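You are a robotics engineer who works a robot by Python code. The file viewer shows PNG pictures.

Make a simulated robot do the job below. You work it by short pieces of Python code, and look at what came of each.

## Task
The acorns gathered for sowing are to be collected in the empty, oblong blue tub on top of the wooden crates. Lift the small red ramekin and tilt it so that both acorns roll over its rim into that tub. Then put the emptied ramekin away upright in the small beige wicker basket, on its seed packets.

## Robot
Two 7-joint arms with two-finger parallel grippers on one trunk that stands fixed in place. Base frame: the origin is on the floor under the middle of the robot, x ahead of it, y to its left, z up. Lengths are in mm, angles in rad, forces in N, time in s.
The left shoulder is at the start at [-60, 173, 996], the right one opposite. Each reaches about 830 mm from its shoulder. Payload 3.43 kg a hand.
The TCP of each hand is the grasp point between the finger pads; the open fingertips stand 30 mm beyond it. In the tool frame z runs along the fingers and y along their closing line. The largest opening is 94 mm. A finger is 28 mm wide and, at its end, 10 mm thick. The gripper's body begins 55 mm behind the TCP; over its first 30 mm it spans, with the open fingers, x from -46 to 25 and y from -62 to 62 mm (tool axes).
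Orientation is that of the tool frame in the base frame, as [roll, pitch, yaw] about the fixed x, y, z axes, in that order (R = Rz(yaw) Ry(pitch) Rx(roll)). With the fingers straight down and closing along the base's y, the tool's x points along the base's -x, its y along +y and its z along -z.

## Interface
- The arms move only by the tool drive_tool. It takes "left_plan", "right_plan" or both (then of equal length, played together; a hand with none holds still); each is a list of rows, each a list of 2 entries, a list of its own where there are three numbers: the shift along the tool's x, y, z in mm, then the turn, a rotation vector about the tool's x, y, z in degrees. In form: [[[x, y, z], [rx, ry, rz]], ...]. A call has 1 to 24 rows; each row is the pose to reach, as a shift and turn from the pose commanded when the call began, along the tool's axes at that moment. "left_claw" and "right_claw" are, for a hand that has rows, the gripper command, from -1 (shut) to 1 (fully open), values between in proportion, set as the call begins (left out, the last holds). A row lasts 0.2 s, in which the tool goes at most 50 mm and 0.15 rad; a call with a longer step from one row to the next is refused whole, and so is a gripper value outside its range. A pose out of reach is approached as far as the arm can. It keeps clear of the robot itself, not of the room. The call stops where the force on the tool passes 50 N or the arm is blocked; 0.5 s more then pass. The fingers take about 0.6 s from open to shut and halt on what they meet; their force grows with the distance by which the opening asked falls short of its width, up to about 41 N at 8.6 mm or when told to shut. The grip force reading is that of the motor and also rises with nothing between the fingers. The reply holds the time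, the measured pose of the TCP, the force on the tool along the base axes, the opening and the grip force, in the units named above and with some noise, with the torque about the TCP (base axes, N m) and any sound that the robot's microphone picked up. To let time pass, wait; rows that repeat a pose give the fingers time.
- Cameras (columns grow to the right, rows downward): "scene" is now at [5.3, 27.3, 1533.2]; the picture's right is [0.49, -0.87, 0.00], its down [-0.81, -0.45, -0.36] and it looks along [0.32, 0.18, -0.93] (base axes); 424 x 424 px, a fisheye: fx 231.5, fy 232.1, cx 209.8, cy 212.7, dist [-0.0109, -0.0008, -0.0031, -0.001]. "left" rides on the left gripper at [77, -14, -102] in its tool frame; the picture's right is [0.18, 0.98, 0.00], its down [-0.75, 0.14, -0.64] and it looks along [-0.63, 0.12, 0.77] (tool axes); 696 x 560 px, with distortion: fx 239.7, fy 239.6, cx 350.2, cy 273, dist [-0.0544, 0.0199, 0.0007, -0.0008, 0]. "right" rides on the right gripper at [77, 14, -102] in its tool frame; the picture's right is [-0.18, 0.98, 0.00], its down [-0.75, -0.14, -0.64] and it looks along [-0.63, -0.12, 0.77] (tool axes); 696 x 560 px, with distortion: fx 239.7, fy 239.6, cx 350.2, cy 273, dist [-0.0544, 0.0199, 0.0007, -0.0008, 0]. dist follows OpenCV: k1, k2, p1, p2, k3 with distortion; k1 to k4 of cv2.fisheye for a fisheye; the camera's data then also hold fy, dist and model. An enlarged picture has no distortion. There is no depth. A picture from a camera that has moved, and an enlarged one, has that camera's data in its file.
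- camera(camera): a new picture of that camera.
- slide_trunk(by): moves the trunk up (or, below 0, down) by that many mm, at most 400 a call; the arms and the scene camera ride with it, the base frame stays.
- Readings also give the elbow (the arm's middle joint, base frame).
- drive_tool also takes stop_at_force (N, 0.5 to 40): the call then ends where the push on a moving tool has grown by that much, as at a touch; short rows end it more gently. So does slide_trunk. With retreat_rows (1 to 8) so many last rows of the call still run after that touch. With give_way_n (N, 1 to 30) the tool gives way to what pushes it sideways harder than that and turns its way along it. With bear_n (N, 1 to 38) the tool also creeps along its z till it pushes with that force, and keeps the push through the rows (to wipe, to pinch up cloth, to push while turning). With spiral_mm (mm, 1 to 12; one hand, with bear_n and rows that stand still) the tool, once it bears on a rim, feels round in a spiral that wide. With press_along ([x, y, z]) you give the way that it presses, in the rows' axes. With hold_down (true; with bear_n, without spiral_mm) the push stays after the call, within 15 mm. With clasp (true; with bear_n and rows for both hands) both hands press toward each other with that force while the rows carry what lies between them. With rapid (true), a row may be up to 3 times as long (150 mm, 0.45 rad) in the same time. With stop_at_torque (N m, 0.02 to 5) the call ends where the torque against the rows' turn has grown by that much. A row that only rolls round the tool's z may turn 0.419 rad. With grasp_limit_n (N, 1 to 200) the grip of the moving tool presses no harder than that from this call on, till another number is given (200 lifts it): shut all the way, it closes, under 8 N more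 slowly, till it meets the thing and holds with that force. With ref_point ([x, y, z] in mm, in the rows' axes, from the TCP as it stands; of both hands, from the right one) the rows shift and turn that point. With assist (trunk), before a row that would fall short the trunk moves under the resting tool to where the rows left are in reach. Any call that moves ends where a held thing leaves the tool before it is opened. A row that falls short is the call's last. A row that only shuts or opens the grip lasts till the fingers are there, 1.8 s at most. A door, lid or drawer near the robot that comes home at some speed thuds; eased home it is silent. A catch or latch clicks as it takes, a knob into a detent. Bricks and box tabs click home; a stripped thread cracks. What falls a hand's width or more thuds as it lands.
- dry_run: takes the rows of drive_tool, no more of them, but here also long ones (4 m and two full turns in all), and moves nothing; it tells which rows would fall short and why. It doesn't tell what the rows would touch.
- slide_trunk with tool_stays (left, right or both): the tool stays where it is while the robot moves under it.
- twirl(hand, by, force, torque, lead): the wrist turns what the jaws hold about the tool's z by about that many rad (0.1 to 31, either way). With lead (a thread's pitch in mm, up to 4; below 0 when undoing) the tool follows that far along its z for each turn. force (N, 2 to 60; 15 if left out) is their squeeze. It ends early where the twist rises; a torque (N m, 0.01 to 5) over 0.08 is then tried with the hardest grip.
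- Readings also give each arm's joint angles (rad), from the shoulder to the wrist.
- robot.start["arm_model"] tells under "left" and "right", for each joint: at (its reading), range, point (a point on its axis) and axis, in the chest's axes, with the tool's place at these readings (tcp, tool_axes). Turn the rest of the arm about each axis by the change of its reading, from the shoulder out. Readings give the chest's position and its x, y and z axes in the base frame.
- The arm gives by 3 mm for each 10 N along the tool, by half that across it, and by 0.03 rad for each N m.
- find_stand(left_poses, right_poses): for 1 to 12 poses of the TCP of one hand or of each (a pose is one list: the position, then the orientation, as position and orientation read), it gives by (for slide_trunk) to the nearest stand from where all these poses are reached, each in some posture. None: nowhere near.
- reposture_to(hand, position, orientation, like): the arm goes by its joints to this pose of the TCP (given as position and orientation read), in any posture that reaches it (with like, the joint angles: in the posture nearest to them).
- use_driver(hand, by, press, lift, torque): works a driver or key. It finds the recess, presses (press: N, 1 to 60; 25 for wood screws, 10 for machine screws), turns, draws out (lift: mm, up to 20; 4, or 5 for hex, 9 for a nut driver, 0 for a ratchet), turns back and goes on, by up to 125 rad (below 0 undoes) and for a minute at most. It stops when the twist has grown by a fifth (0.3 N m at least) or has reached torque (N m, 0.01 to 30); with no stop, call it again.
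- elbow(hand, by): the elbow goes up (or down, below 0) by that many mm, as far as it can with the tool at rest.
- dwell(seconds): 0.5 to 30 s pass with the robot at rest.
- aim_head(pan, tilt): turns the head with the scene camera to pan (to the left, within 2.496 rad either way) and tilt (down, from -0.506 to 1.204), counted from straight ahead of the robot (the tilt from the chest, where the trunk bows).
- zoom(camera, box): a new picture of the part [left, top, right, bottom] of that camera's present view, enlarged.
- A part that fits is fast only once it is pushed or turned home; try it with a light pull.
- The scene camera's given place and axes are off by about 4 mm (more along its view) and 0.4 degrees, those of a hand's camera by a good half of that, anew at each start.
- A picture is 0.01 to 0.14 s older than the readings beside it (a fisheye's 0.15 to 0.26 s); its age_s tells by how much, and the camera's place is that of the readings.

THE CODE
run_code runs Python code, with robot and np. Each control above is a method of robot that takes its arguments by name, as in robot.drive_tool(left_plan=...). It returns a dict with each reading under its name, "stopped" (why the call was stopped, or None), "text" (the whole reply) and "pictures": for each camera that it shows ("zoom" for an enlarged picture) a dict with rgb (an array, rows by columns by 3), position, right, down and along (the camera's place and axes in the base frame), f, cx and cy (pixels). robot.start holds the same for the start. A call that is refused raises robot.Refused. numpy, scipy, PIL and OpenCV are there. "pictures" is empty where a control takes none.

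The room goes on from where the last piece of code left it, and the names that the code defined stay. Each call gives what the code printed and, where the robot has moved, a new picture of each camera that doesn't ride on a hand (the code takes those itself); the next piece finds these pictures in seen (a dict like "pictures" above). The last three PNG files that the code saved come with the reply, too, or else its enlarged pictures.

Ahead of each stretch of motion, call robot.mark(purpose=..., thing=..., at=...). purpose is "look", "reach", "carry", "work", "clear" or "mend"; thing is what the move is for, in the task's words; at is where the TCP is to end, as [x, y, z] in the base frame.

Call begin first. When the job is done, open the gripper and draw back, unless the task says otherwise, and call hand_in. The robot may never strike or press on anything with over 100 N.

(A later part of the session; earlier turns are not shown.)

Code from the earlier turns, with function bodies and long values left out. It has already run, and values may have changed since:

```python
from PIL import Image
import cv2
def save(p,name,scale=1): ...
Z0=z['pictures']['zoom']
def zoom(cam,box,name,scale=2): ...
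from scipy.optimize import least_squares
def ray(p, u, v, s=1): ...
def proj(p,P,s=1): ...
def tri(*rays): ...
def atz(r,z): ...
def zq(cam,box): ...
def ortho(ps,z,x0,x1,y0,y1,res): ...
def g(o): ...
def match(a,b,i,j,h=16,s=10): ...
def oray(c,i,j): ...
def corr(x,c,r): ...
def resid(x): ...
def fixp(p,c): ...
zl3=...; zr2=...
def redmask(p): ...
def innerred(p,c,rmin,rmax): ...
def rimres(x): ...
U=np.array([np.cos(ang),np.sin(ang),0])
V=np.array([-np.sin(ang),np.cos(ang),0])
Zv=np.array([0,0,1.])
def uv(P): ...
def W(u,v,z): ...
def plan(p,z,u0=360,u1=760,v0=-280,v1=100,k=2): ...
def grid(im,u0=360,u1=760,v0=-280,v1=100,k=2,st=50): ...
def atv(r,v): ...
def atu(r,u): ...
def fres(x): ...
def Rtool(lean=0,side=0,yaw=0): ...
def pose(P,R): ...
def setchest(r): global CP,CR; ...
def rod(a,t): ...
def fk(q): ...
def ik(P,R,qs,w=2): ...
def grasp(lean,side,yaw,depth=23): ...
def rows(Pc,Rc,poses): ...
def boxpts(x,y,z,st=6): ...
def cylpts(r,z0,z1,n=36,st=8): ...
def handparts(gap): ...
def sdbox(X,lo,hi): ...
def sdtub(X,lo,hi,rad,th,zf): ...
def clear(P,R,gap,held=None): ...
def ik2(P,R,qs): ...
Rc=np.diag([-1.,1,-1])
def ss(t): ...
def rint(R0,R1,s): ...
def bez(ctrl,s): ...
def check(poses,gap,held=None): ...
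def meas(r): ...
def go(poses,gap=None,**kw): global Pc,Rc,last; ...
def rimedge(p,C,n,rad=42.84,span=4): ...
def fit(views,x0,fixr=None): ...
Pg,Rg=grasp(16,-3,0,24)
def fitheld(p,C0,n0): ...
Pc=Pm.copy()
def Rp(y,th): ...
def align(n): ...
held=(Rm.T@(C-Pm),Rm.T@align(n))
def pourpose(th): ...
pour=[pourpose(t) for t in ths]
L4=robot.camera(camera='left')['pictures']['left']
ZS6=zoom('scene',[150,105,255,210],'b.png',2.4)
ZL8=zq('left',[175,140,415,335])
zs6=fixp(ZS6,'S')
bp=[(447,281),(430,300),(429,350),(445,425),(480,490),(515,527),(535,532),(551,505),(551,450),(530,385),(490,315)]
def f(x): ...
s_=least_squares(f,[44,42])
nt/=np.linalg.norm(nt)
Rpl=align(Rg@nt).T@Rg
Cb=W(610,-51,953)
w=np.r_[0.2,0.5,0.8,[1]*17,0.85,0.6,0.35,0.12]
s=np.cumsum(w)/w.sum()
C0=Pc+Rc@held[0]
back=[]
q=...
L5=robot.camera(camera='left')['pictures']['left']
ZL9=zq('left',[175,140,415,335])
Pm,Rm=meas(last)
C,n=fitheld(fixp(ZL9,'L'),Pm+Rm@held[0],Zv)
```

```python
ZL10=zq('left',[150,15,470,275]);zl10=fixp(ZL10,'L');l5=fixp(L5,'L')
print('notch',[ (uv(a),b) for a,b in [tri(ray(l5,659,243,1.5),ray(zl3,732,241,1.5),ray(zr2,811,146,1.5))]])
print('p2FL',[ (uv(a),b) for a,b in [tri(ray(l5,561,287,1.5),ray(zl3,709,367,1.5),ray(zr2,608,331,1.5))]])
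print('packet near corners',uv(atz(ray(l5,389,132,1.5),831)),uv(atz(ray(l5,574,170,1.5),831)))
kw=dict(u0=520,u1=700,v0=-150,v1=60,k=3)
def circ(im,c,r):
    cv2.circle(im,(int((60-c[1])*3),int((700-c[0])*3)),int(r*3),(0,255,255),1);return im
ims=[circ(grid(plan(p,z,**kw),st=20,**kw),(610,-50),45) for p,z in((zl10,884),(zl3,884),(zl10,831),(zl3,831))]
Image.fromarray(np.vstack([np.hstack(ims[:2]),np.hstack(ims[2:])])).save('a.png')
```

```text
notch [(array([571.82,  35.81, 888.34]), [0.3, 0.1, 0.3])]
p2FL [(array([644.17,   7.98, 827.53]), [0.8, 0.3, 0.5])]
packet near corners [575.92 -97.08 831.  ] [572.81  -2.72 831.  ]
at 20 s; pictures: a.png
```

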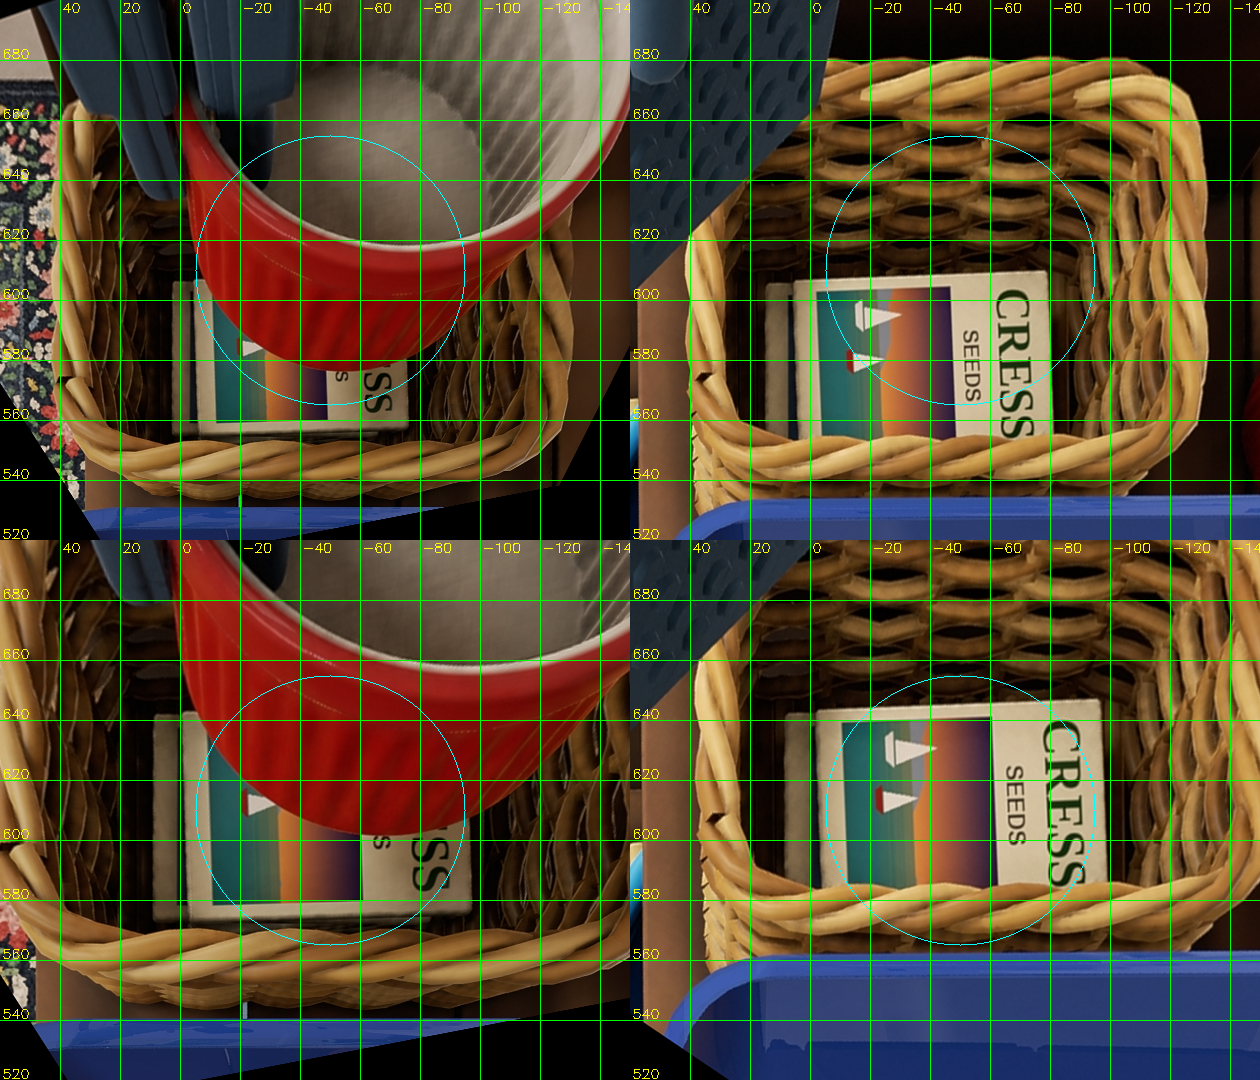

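```python
dz=[3,12,25,40,52,60,64,67,69,70.5,72,73.2,74.4,75.6,76.8,78,79.2,80.4,81.6]
poses=[(Pc-Zv*d+(-0.7*U-0.5*V)*min(1,d/25),Rc) for d in dz]
go(poses,stop_at_force=3)
L6=robot.camera(camera='left')['pictures']['left'];save(L6,'a.png',1.5)
ZL11=zq('left',[175,140,415,335])
ZS8=zoom('scene',[150,85,230,165],'b.png',2.4)
ZR4=zoom('right',[490,130,670,310],'c.png',1.5)
Pm,Rm=meas(last)
C,n=fitheld(fixp(ZL11,'L'),Pm+Rm@held[0],Zv);print(Rm.T@(C-Pm),Rm.T@n)
```

```text
time_s: 25.2
left_position: [437.6, 417.9, 884.5]
left_orientation: [-3.061, 0.257, -2.344]
left_wrist_force: [-0.3, 0.4, -0.1]
left_moment: [0.04, -0.05, -0.04]
left_finger_gap: 8.5
left_grip_force: 40.5
left_joint angles: [0.159, 0.435, -0.257, 1.473, -0.257, 0.717, 0.511]
left_elbow: [137.8, 302.0, 1217.3]
left joints allow a turn about the tool's z of: [3.84, -3.316]
trunk travel left (down, up): [-274.0, 62.0]
chest position: [-90.2, -0.2, 1000.8]
stopped in row 16 (left hand): the force on the tool changed by as much as was asked; the commanded pose now lies on the row's line, as far along as the tool got
uvz [605.03  -8.65 884.5 ] err [0. 0. 0.] [0. 0. 0.]
b.png (424, 424, 3) {'position': array([   5.3,   27.4, 1533.7]), 'right': array([ 0.49, -0.87,  0.  ]), 'down': array([-0.81, -0.45, -0.36]), 'along': array([ 0.32,  0.18, -0.93]), 'f': 1000.6, 'cx': 311.4, 'cy': 633.2, 'age_s': 0.227}
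c.png (562, 696, 3) {'position': array([ 216.3,   62.4, 1254. ]), 'right': array([ 0.19,  0.98, -0.  ]), 'down': array([ 0.75, -0.14,  0.64]), 'along': array([ 0.63, -0.12, -0.77]), 'f': 718.5, 'cx': -361.8, 'cy': 447.1, 'age_s': 0.141}
n pts 64 res 0.04 centre [608.73 -49.32 878.55] tilt u,v deg [-0.15  0.27]
[ -1.24 -40.09   9.74] [-0.25 -0.07 -0.97]
at 25 s; pictures: scene, a.png, b.png, c.png
```

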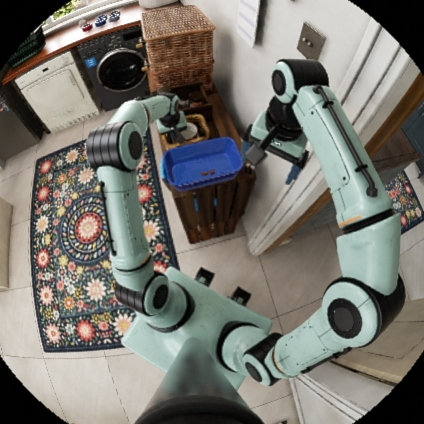

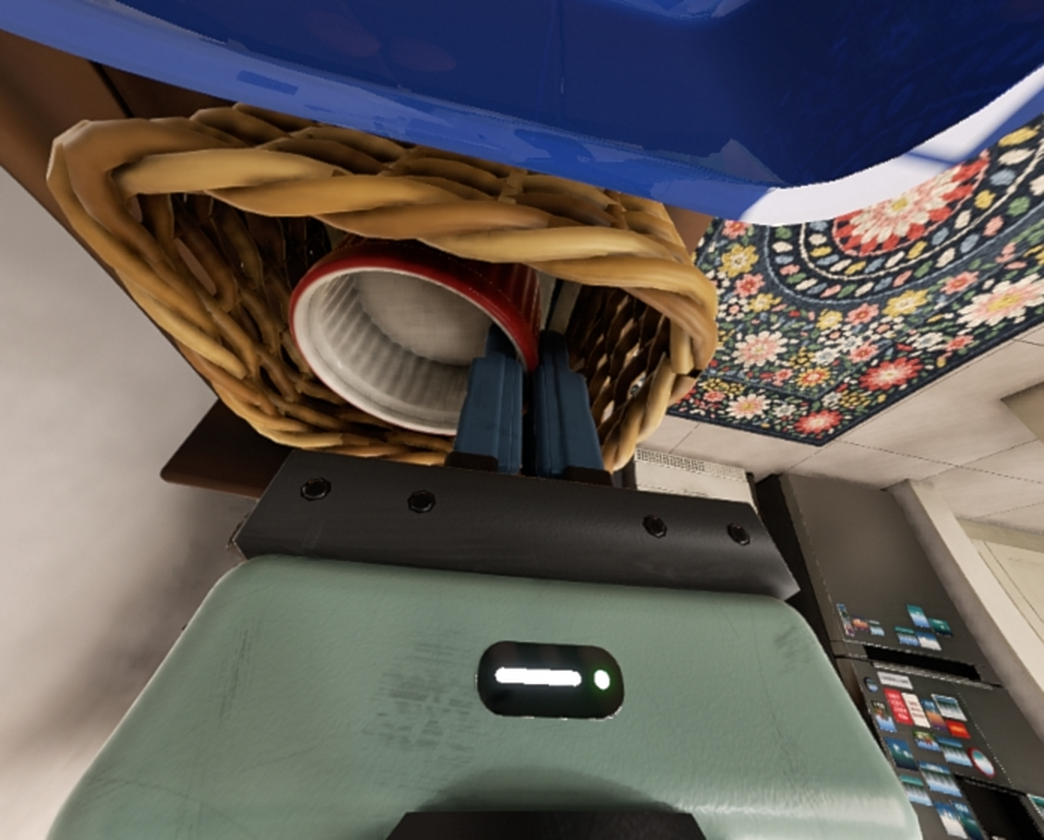

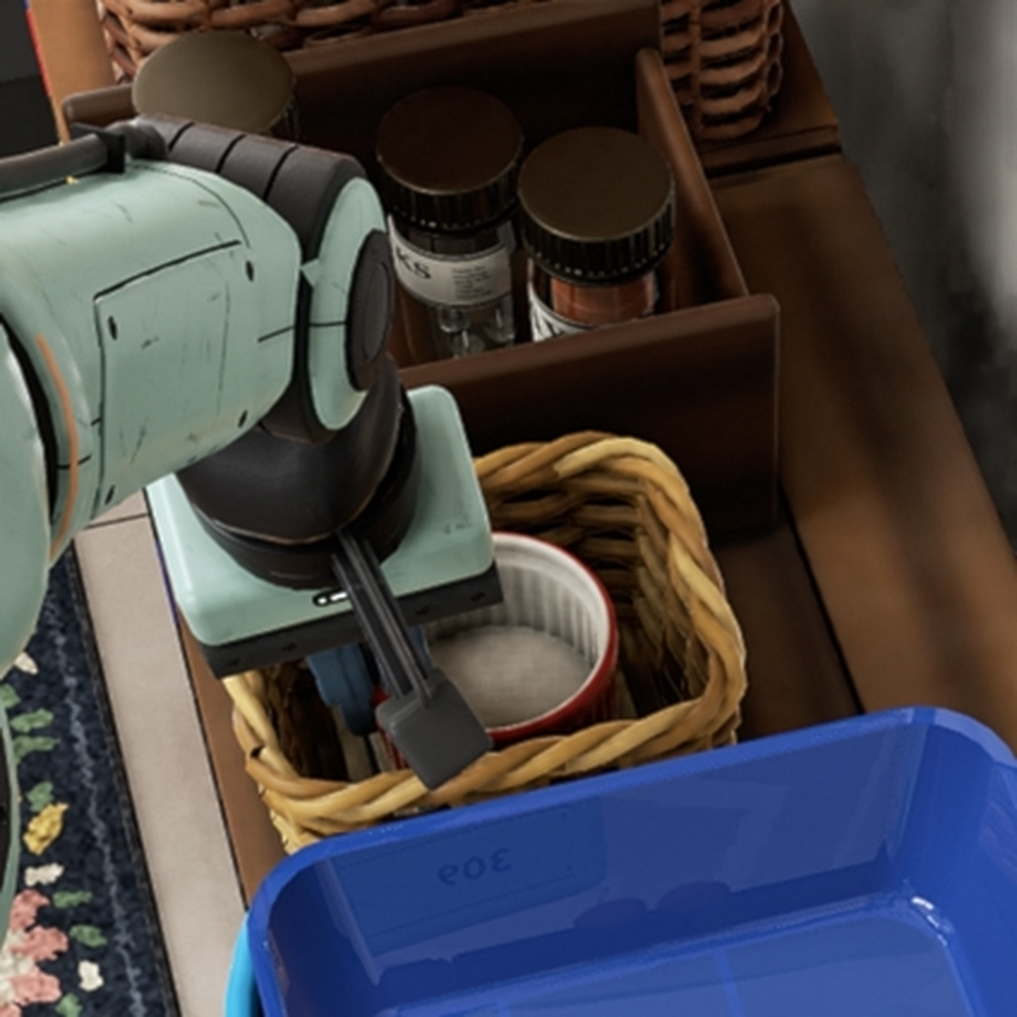

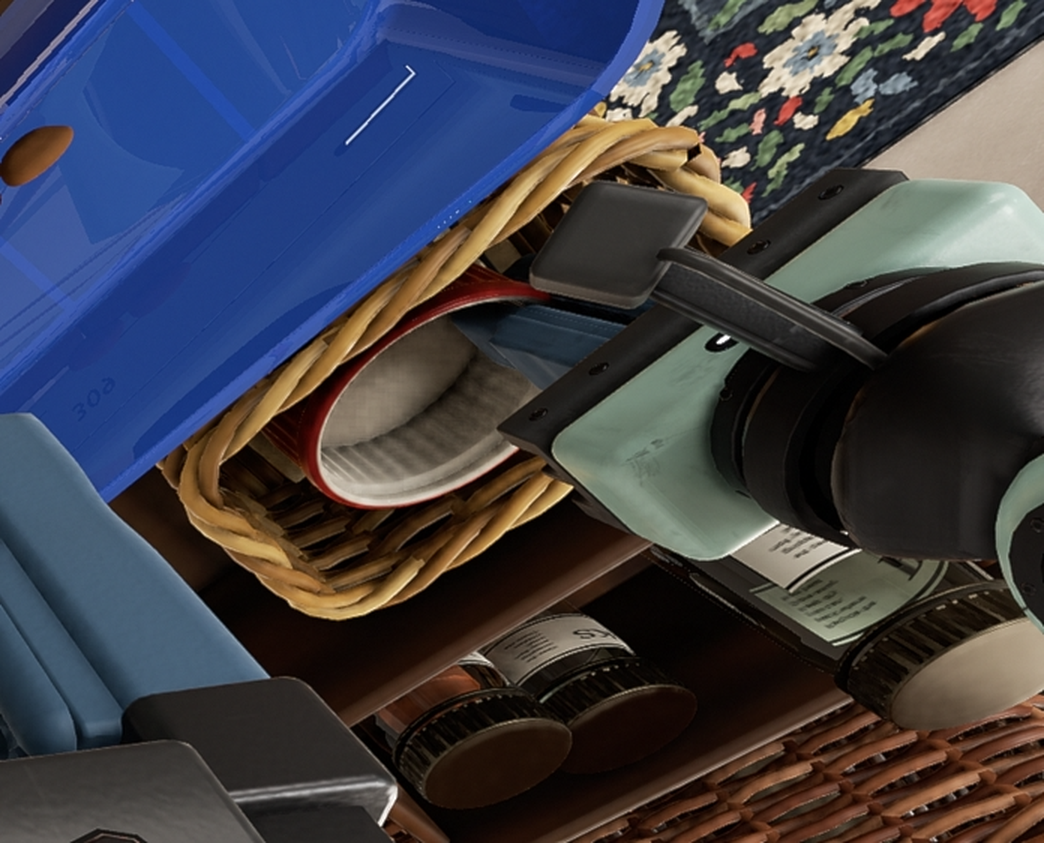

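```python
Pend=Pc+Zv*190-U*55+V*25
robot.mark(purpose='clear',thing='red ramekin in the wicker basket',at=list(map(float,Pend)))
r=go([(Pc,Rc)],22)
if r['left_finger_gap']>17 and np.linalg.norm(r['left_wrist_force'])<4:
    P1=Pc+Zv*58-U*6
    r=go([(Pc+(P1-Pc)*k,Rc) for k in (0.12,0.38,0.7,1)])
    if not r['stopped']:
        go([(Pc+(Pend-Pc)*k,Rc) for k in (0.12,0.32,0.55,0.76,0.92,1)],94)
L7=robot.camera(camera='left')['pictures']['left'];
ZL12=zoom('left',[150,0,490,275],'a.png',1.5)
ZS9=zoom('scene',[145,90,265,210],'b.png',2.4)
C,n=fitheld(fixp(ZL12,'L'),C,Zv)
Image.fromarray(np.hstack([Z0['rgb'],ZS9['rgb'],(Z0['rgb']//2+ZS9['rgb']//2)])).save('c.png')
```

```text
time_s: 25.7
left_position: [437.6, 417.8, 884.5]
left_orientation: [-3.062, 0.257, -2.345]
left_wrist_force: [0.3, 0.0, 0.0]
left_mean force: [-0.11, -0.22, -0.09]
left_moment: [0.02, 0.01, 0.03]
left_finger_gap: 21.7
left_grip_force: 0.1
left_joint angles: [0.159, 0.435, -0.258, 1.475, -0.257, 0.716, 0.511]
left_elbow: [137.8, 302.0, 1217.3]
left joints allow a turn about the tool's z of: [3.84, -3.316]
trunk travel left (down, up): [-274.0, 62.0]
chest position: [-90.2, -0.2, 1000.8]
uvz [604.96  -8.72 884.5 ] err [ 0.  -0.1  0. ] [ 0.04  0.04 -0.04]
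time_s: 27.0
left_position: [432.5, 414.3, 940.3]
left_orientation: [-3.062, 0.257, -2.345]
left_wrist_force: [-0.5, 0.6, 0.8]
left_moment: [-0.03, -0.01, 0.01]
left_finger_gap: 21.7
left_grip_force: 0.1
left_joint angles: [0.112, 0.344, -0.258, 1.438, -0.274, 0.85, 0.52]
left_elbow: [116.1, 296.4, 1238.0]
left joints allow a turn about the tool's z of: [3.84, -3.316]
trunk travel left (down, up): [-274.0, 62.0]
chest position: [-90.2, -0.2, 1000.8]
uvz [598.87  -7.64 940.3 ] err [-0.82  0.61 -2.2 ] [ 0.04  0.04 -0.04]
time_s: 28.7
left_position: [381.6, 396.6, 1073.7]
left_orientation: [-3.062, 0.257, -2.345]
left_wrist_force: [-0.4, -0.4, -0.4]
left_moment: [0.01, -0.01, -0.02]
left_finger_gap: 93.7
left_grip_force: 0.1
left_joint angles: [-0.007, 0.082, -0.232, 1.412, -0.36, 1.164, 0.565]
left_elbow: [44.0, 289.2, 1282.1]
left joints allow a turn about the tool's z of: [3.491, -2.443]
trunk travel left (down, up): [-274.0, 62.0]
chest position: [-90.2, -0.2, 1000.8]
uvz [ 550.16   15.41 1073.7 ] err [ 0.75 -0.58 -0.8 ] [ 0.04  0.04 -0.04]
a.png (562, 696, 3) {'position': array([ 314.8,  320.4, 1153.6]), 'right': array([-0.81,  0.57, -0.12]), 'down': array([0.26, 0.54, 0.8 ]), 'along': array([ 0.52,  0.62, -0.59]), 'f': 470.3, 'cx': 408.6, 'cy': 557.8, 'age_s': 0.126}
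b.png (424, 424, 3) {'position': array([   5.2,   27.3, 1533.7]), 'right': array([ 0.49, -0.87,  0.  ]), 'down': array([-0.81, -0.45, -0.36]), 'along': array([ 0.32,  0.18, -0.93]), 'f': 714.1, 'cx': 229.5, 'cy': 431.9, 'age_s': 0.244}
n pts 76 res 0.05 centre [607.02 -48.38 880.65] tilt u,v deg [-1.47  0.53]
at 29 s; pictures: scene, a.png, b.png, c.png
```

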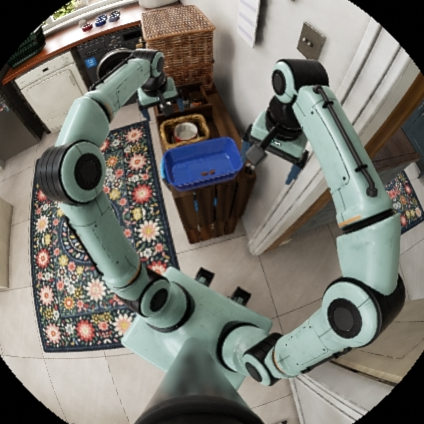

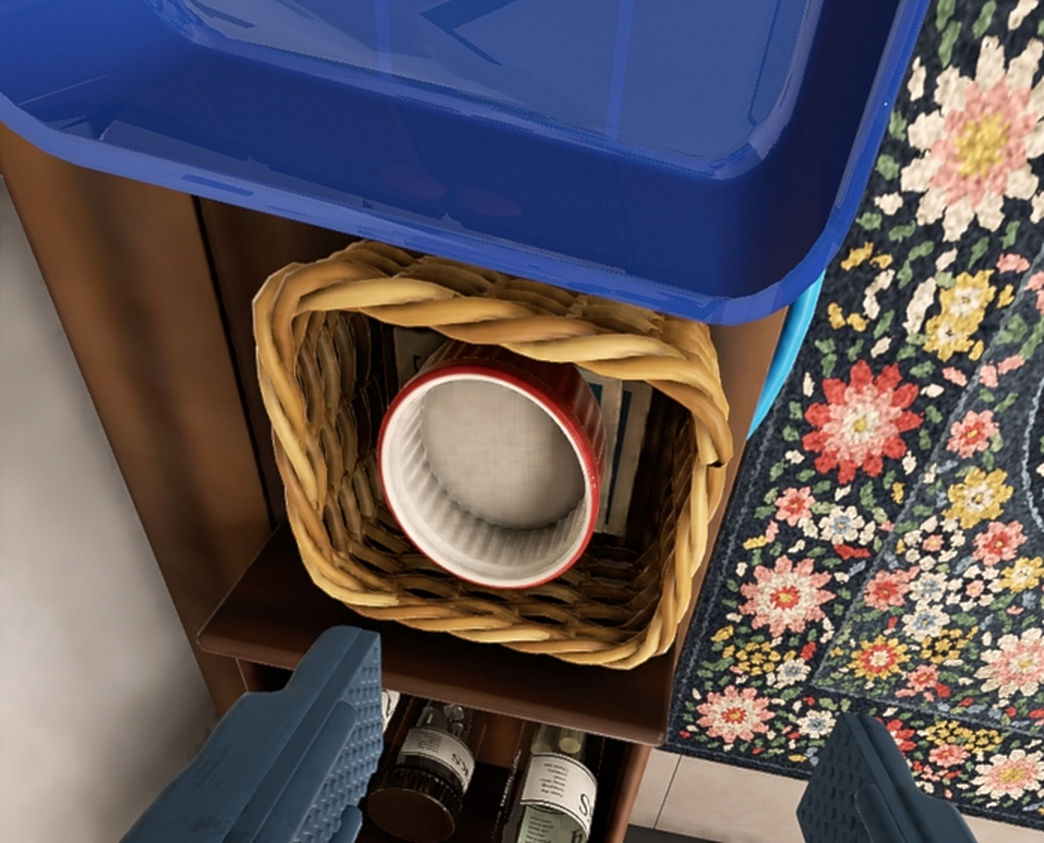

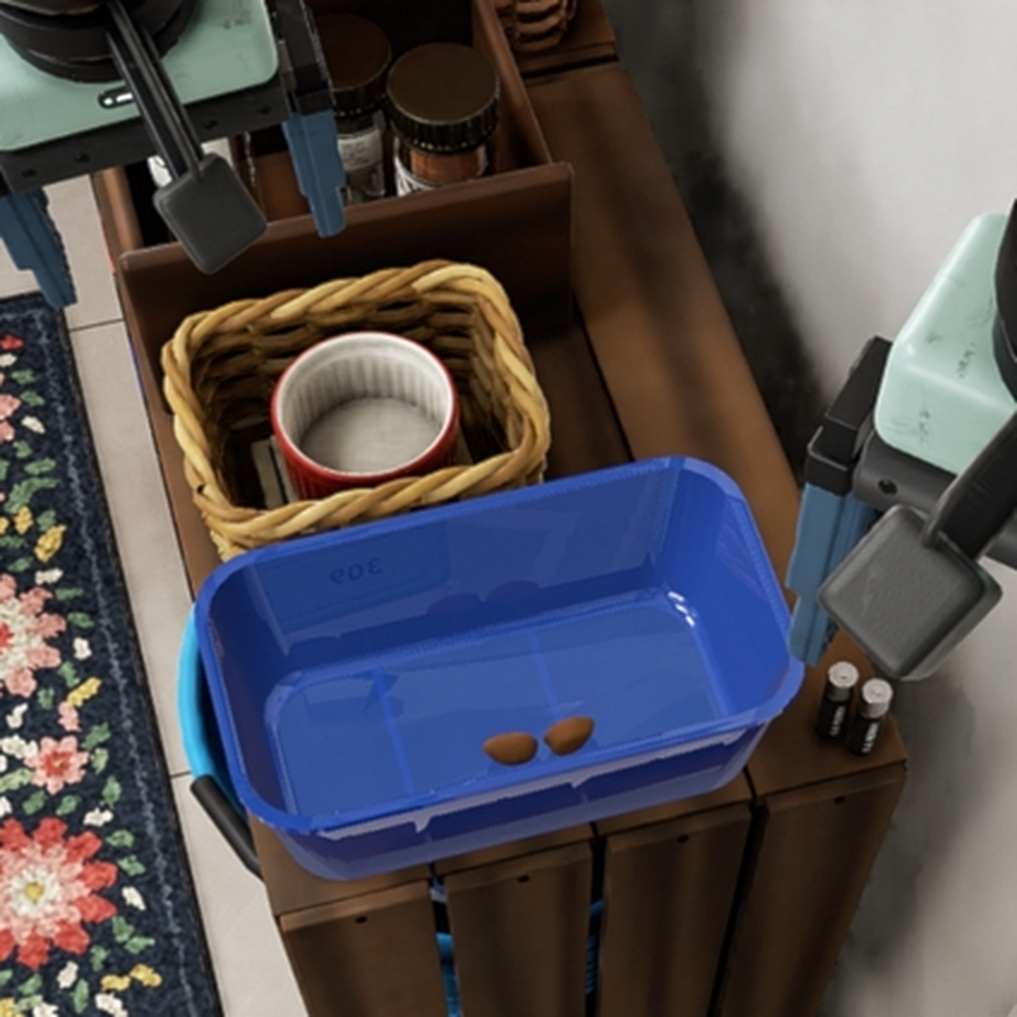

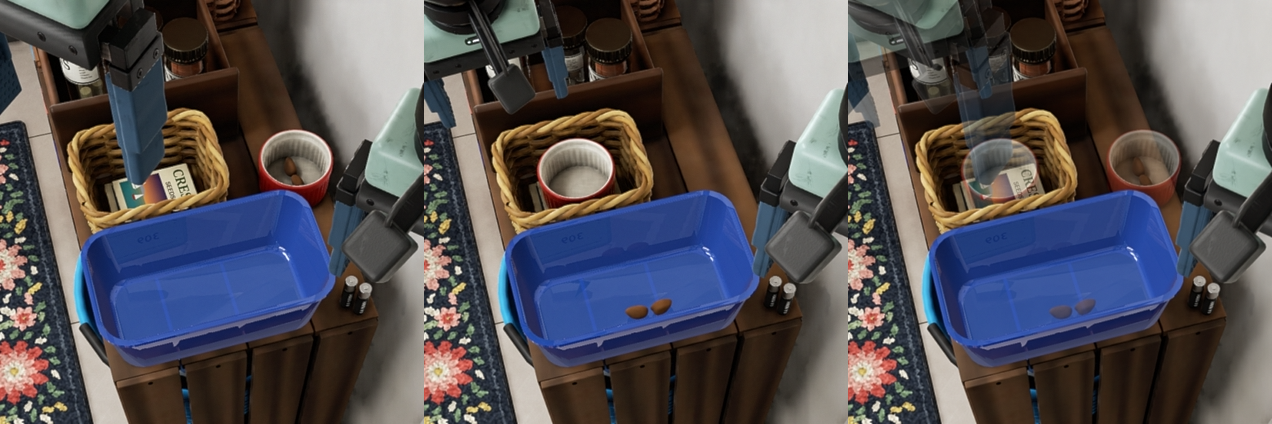

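Request:
hand_in()

```text
Handed in.
```

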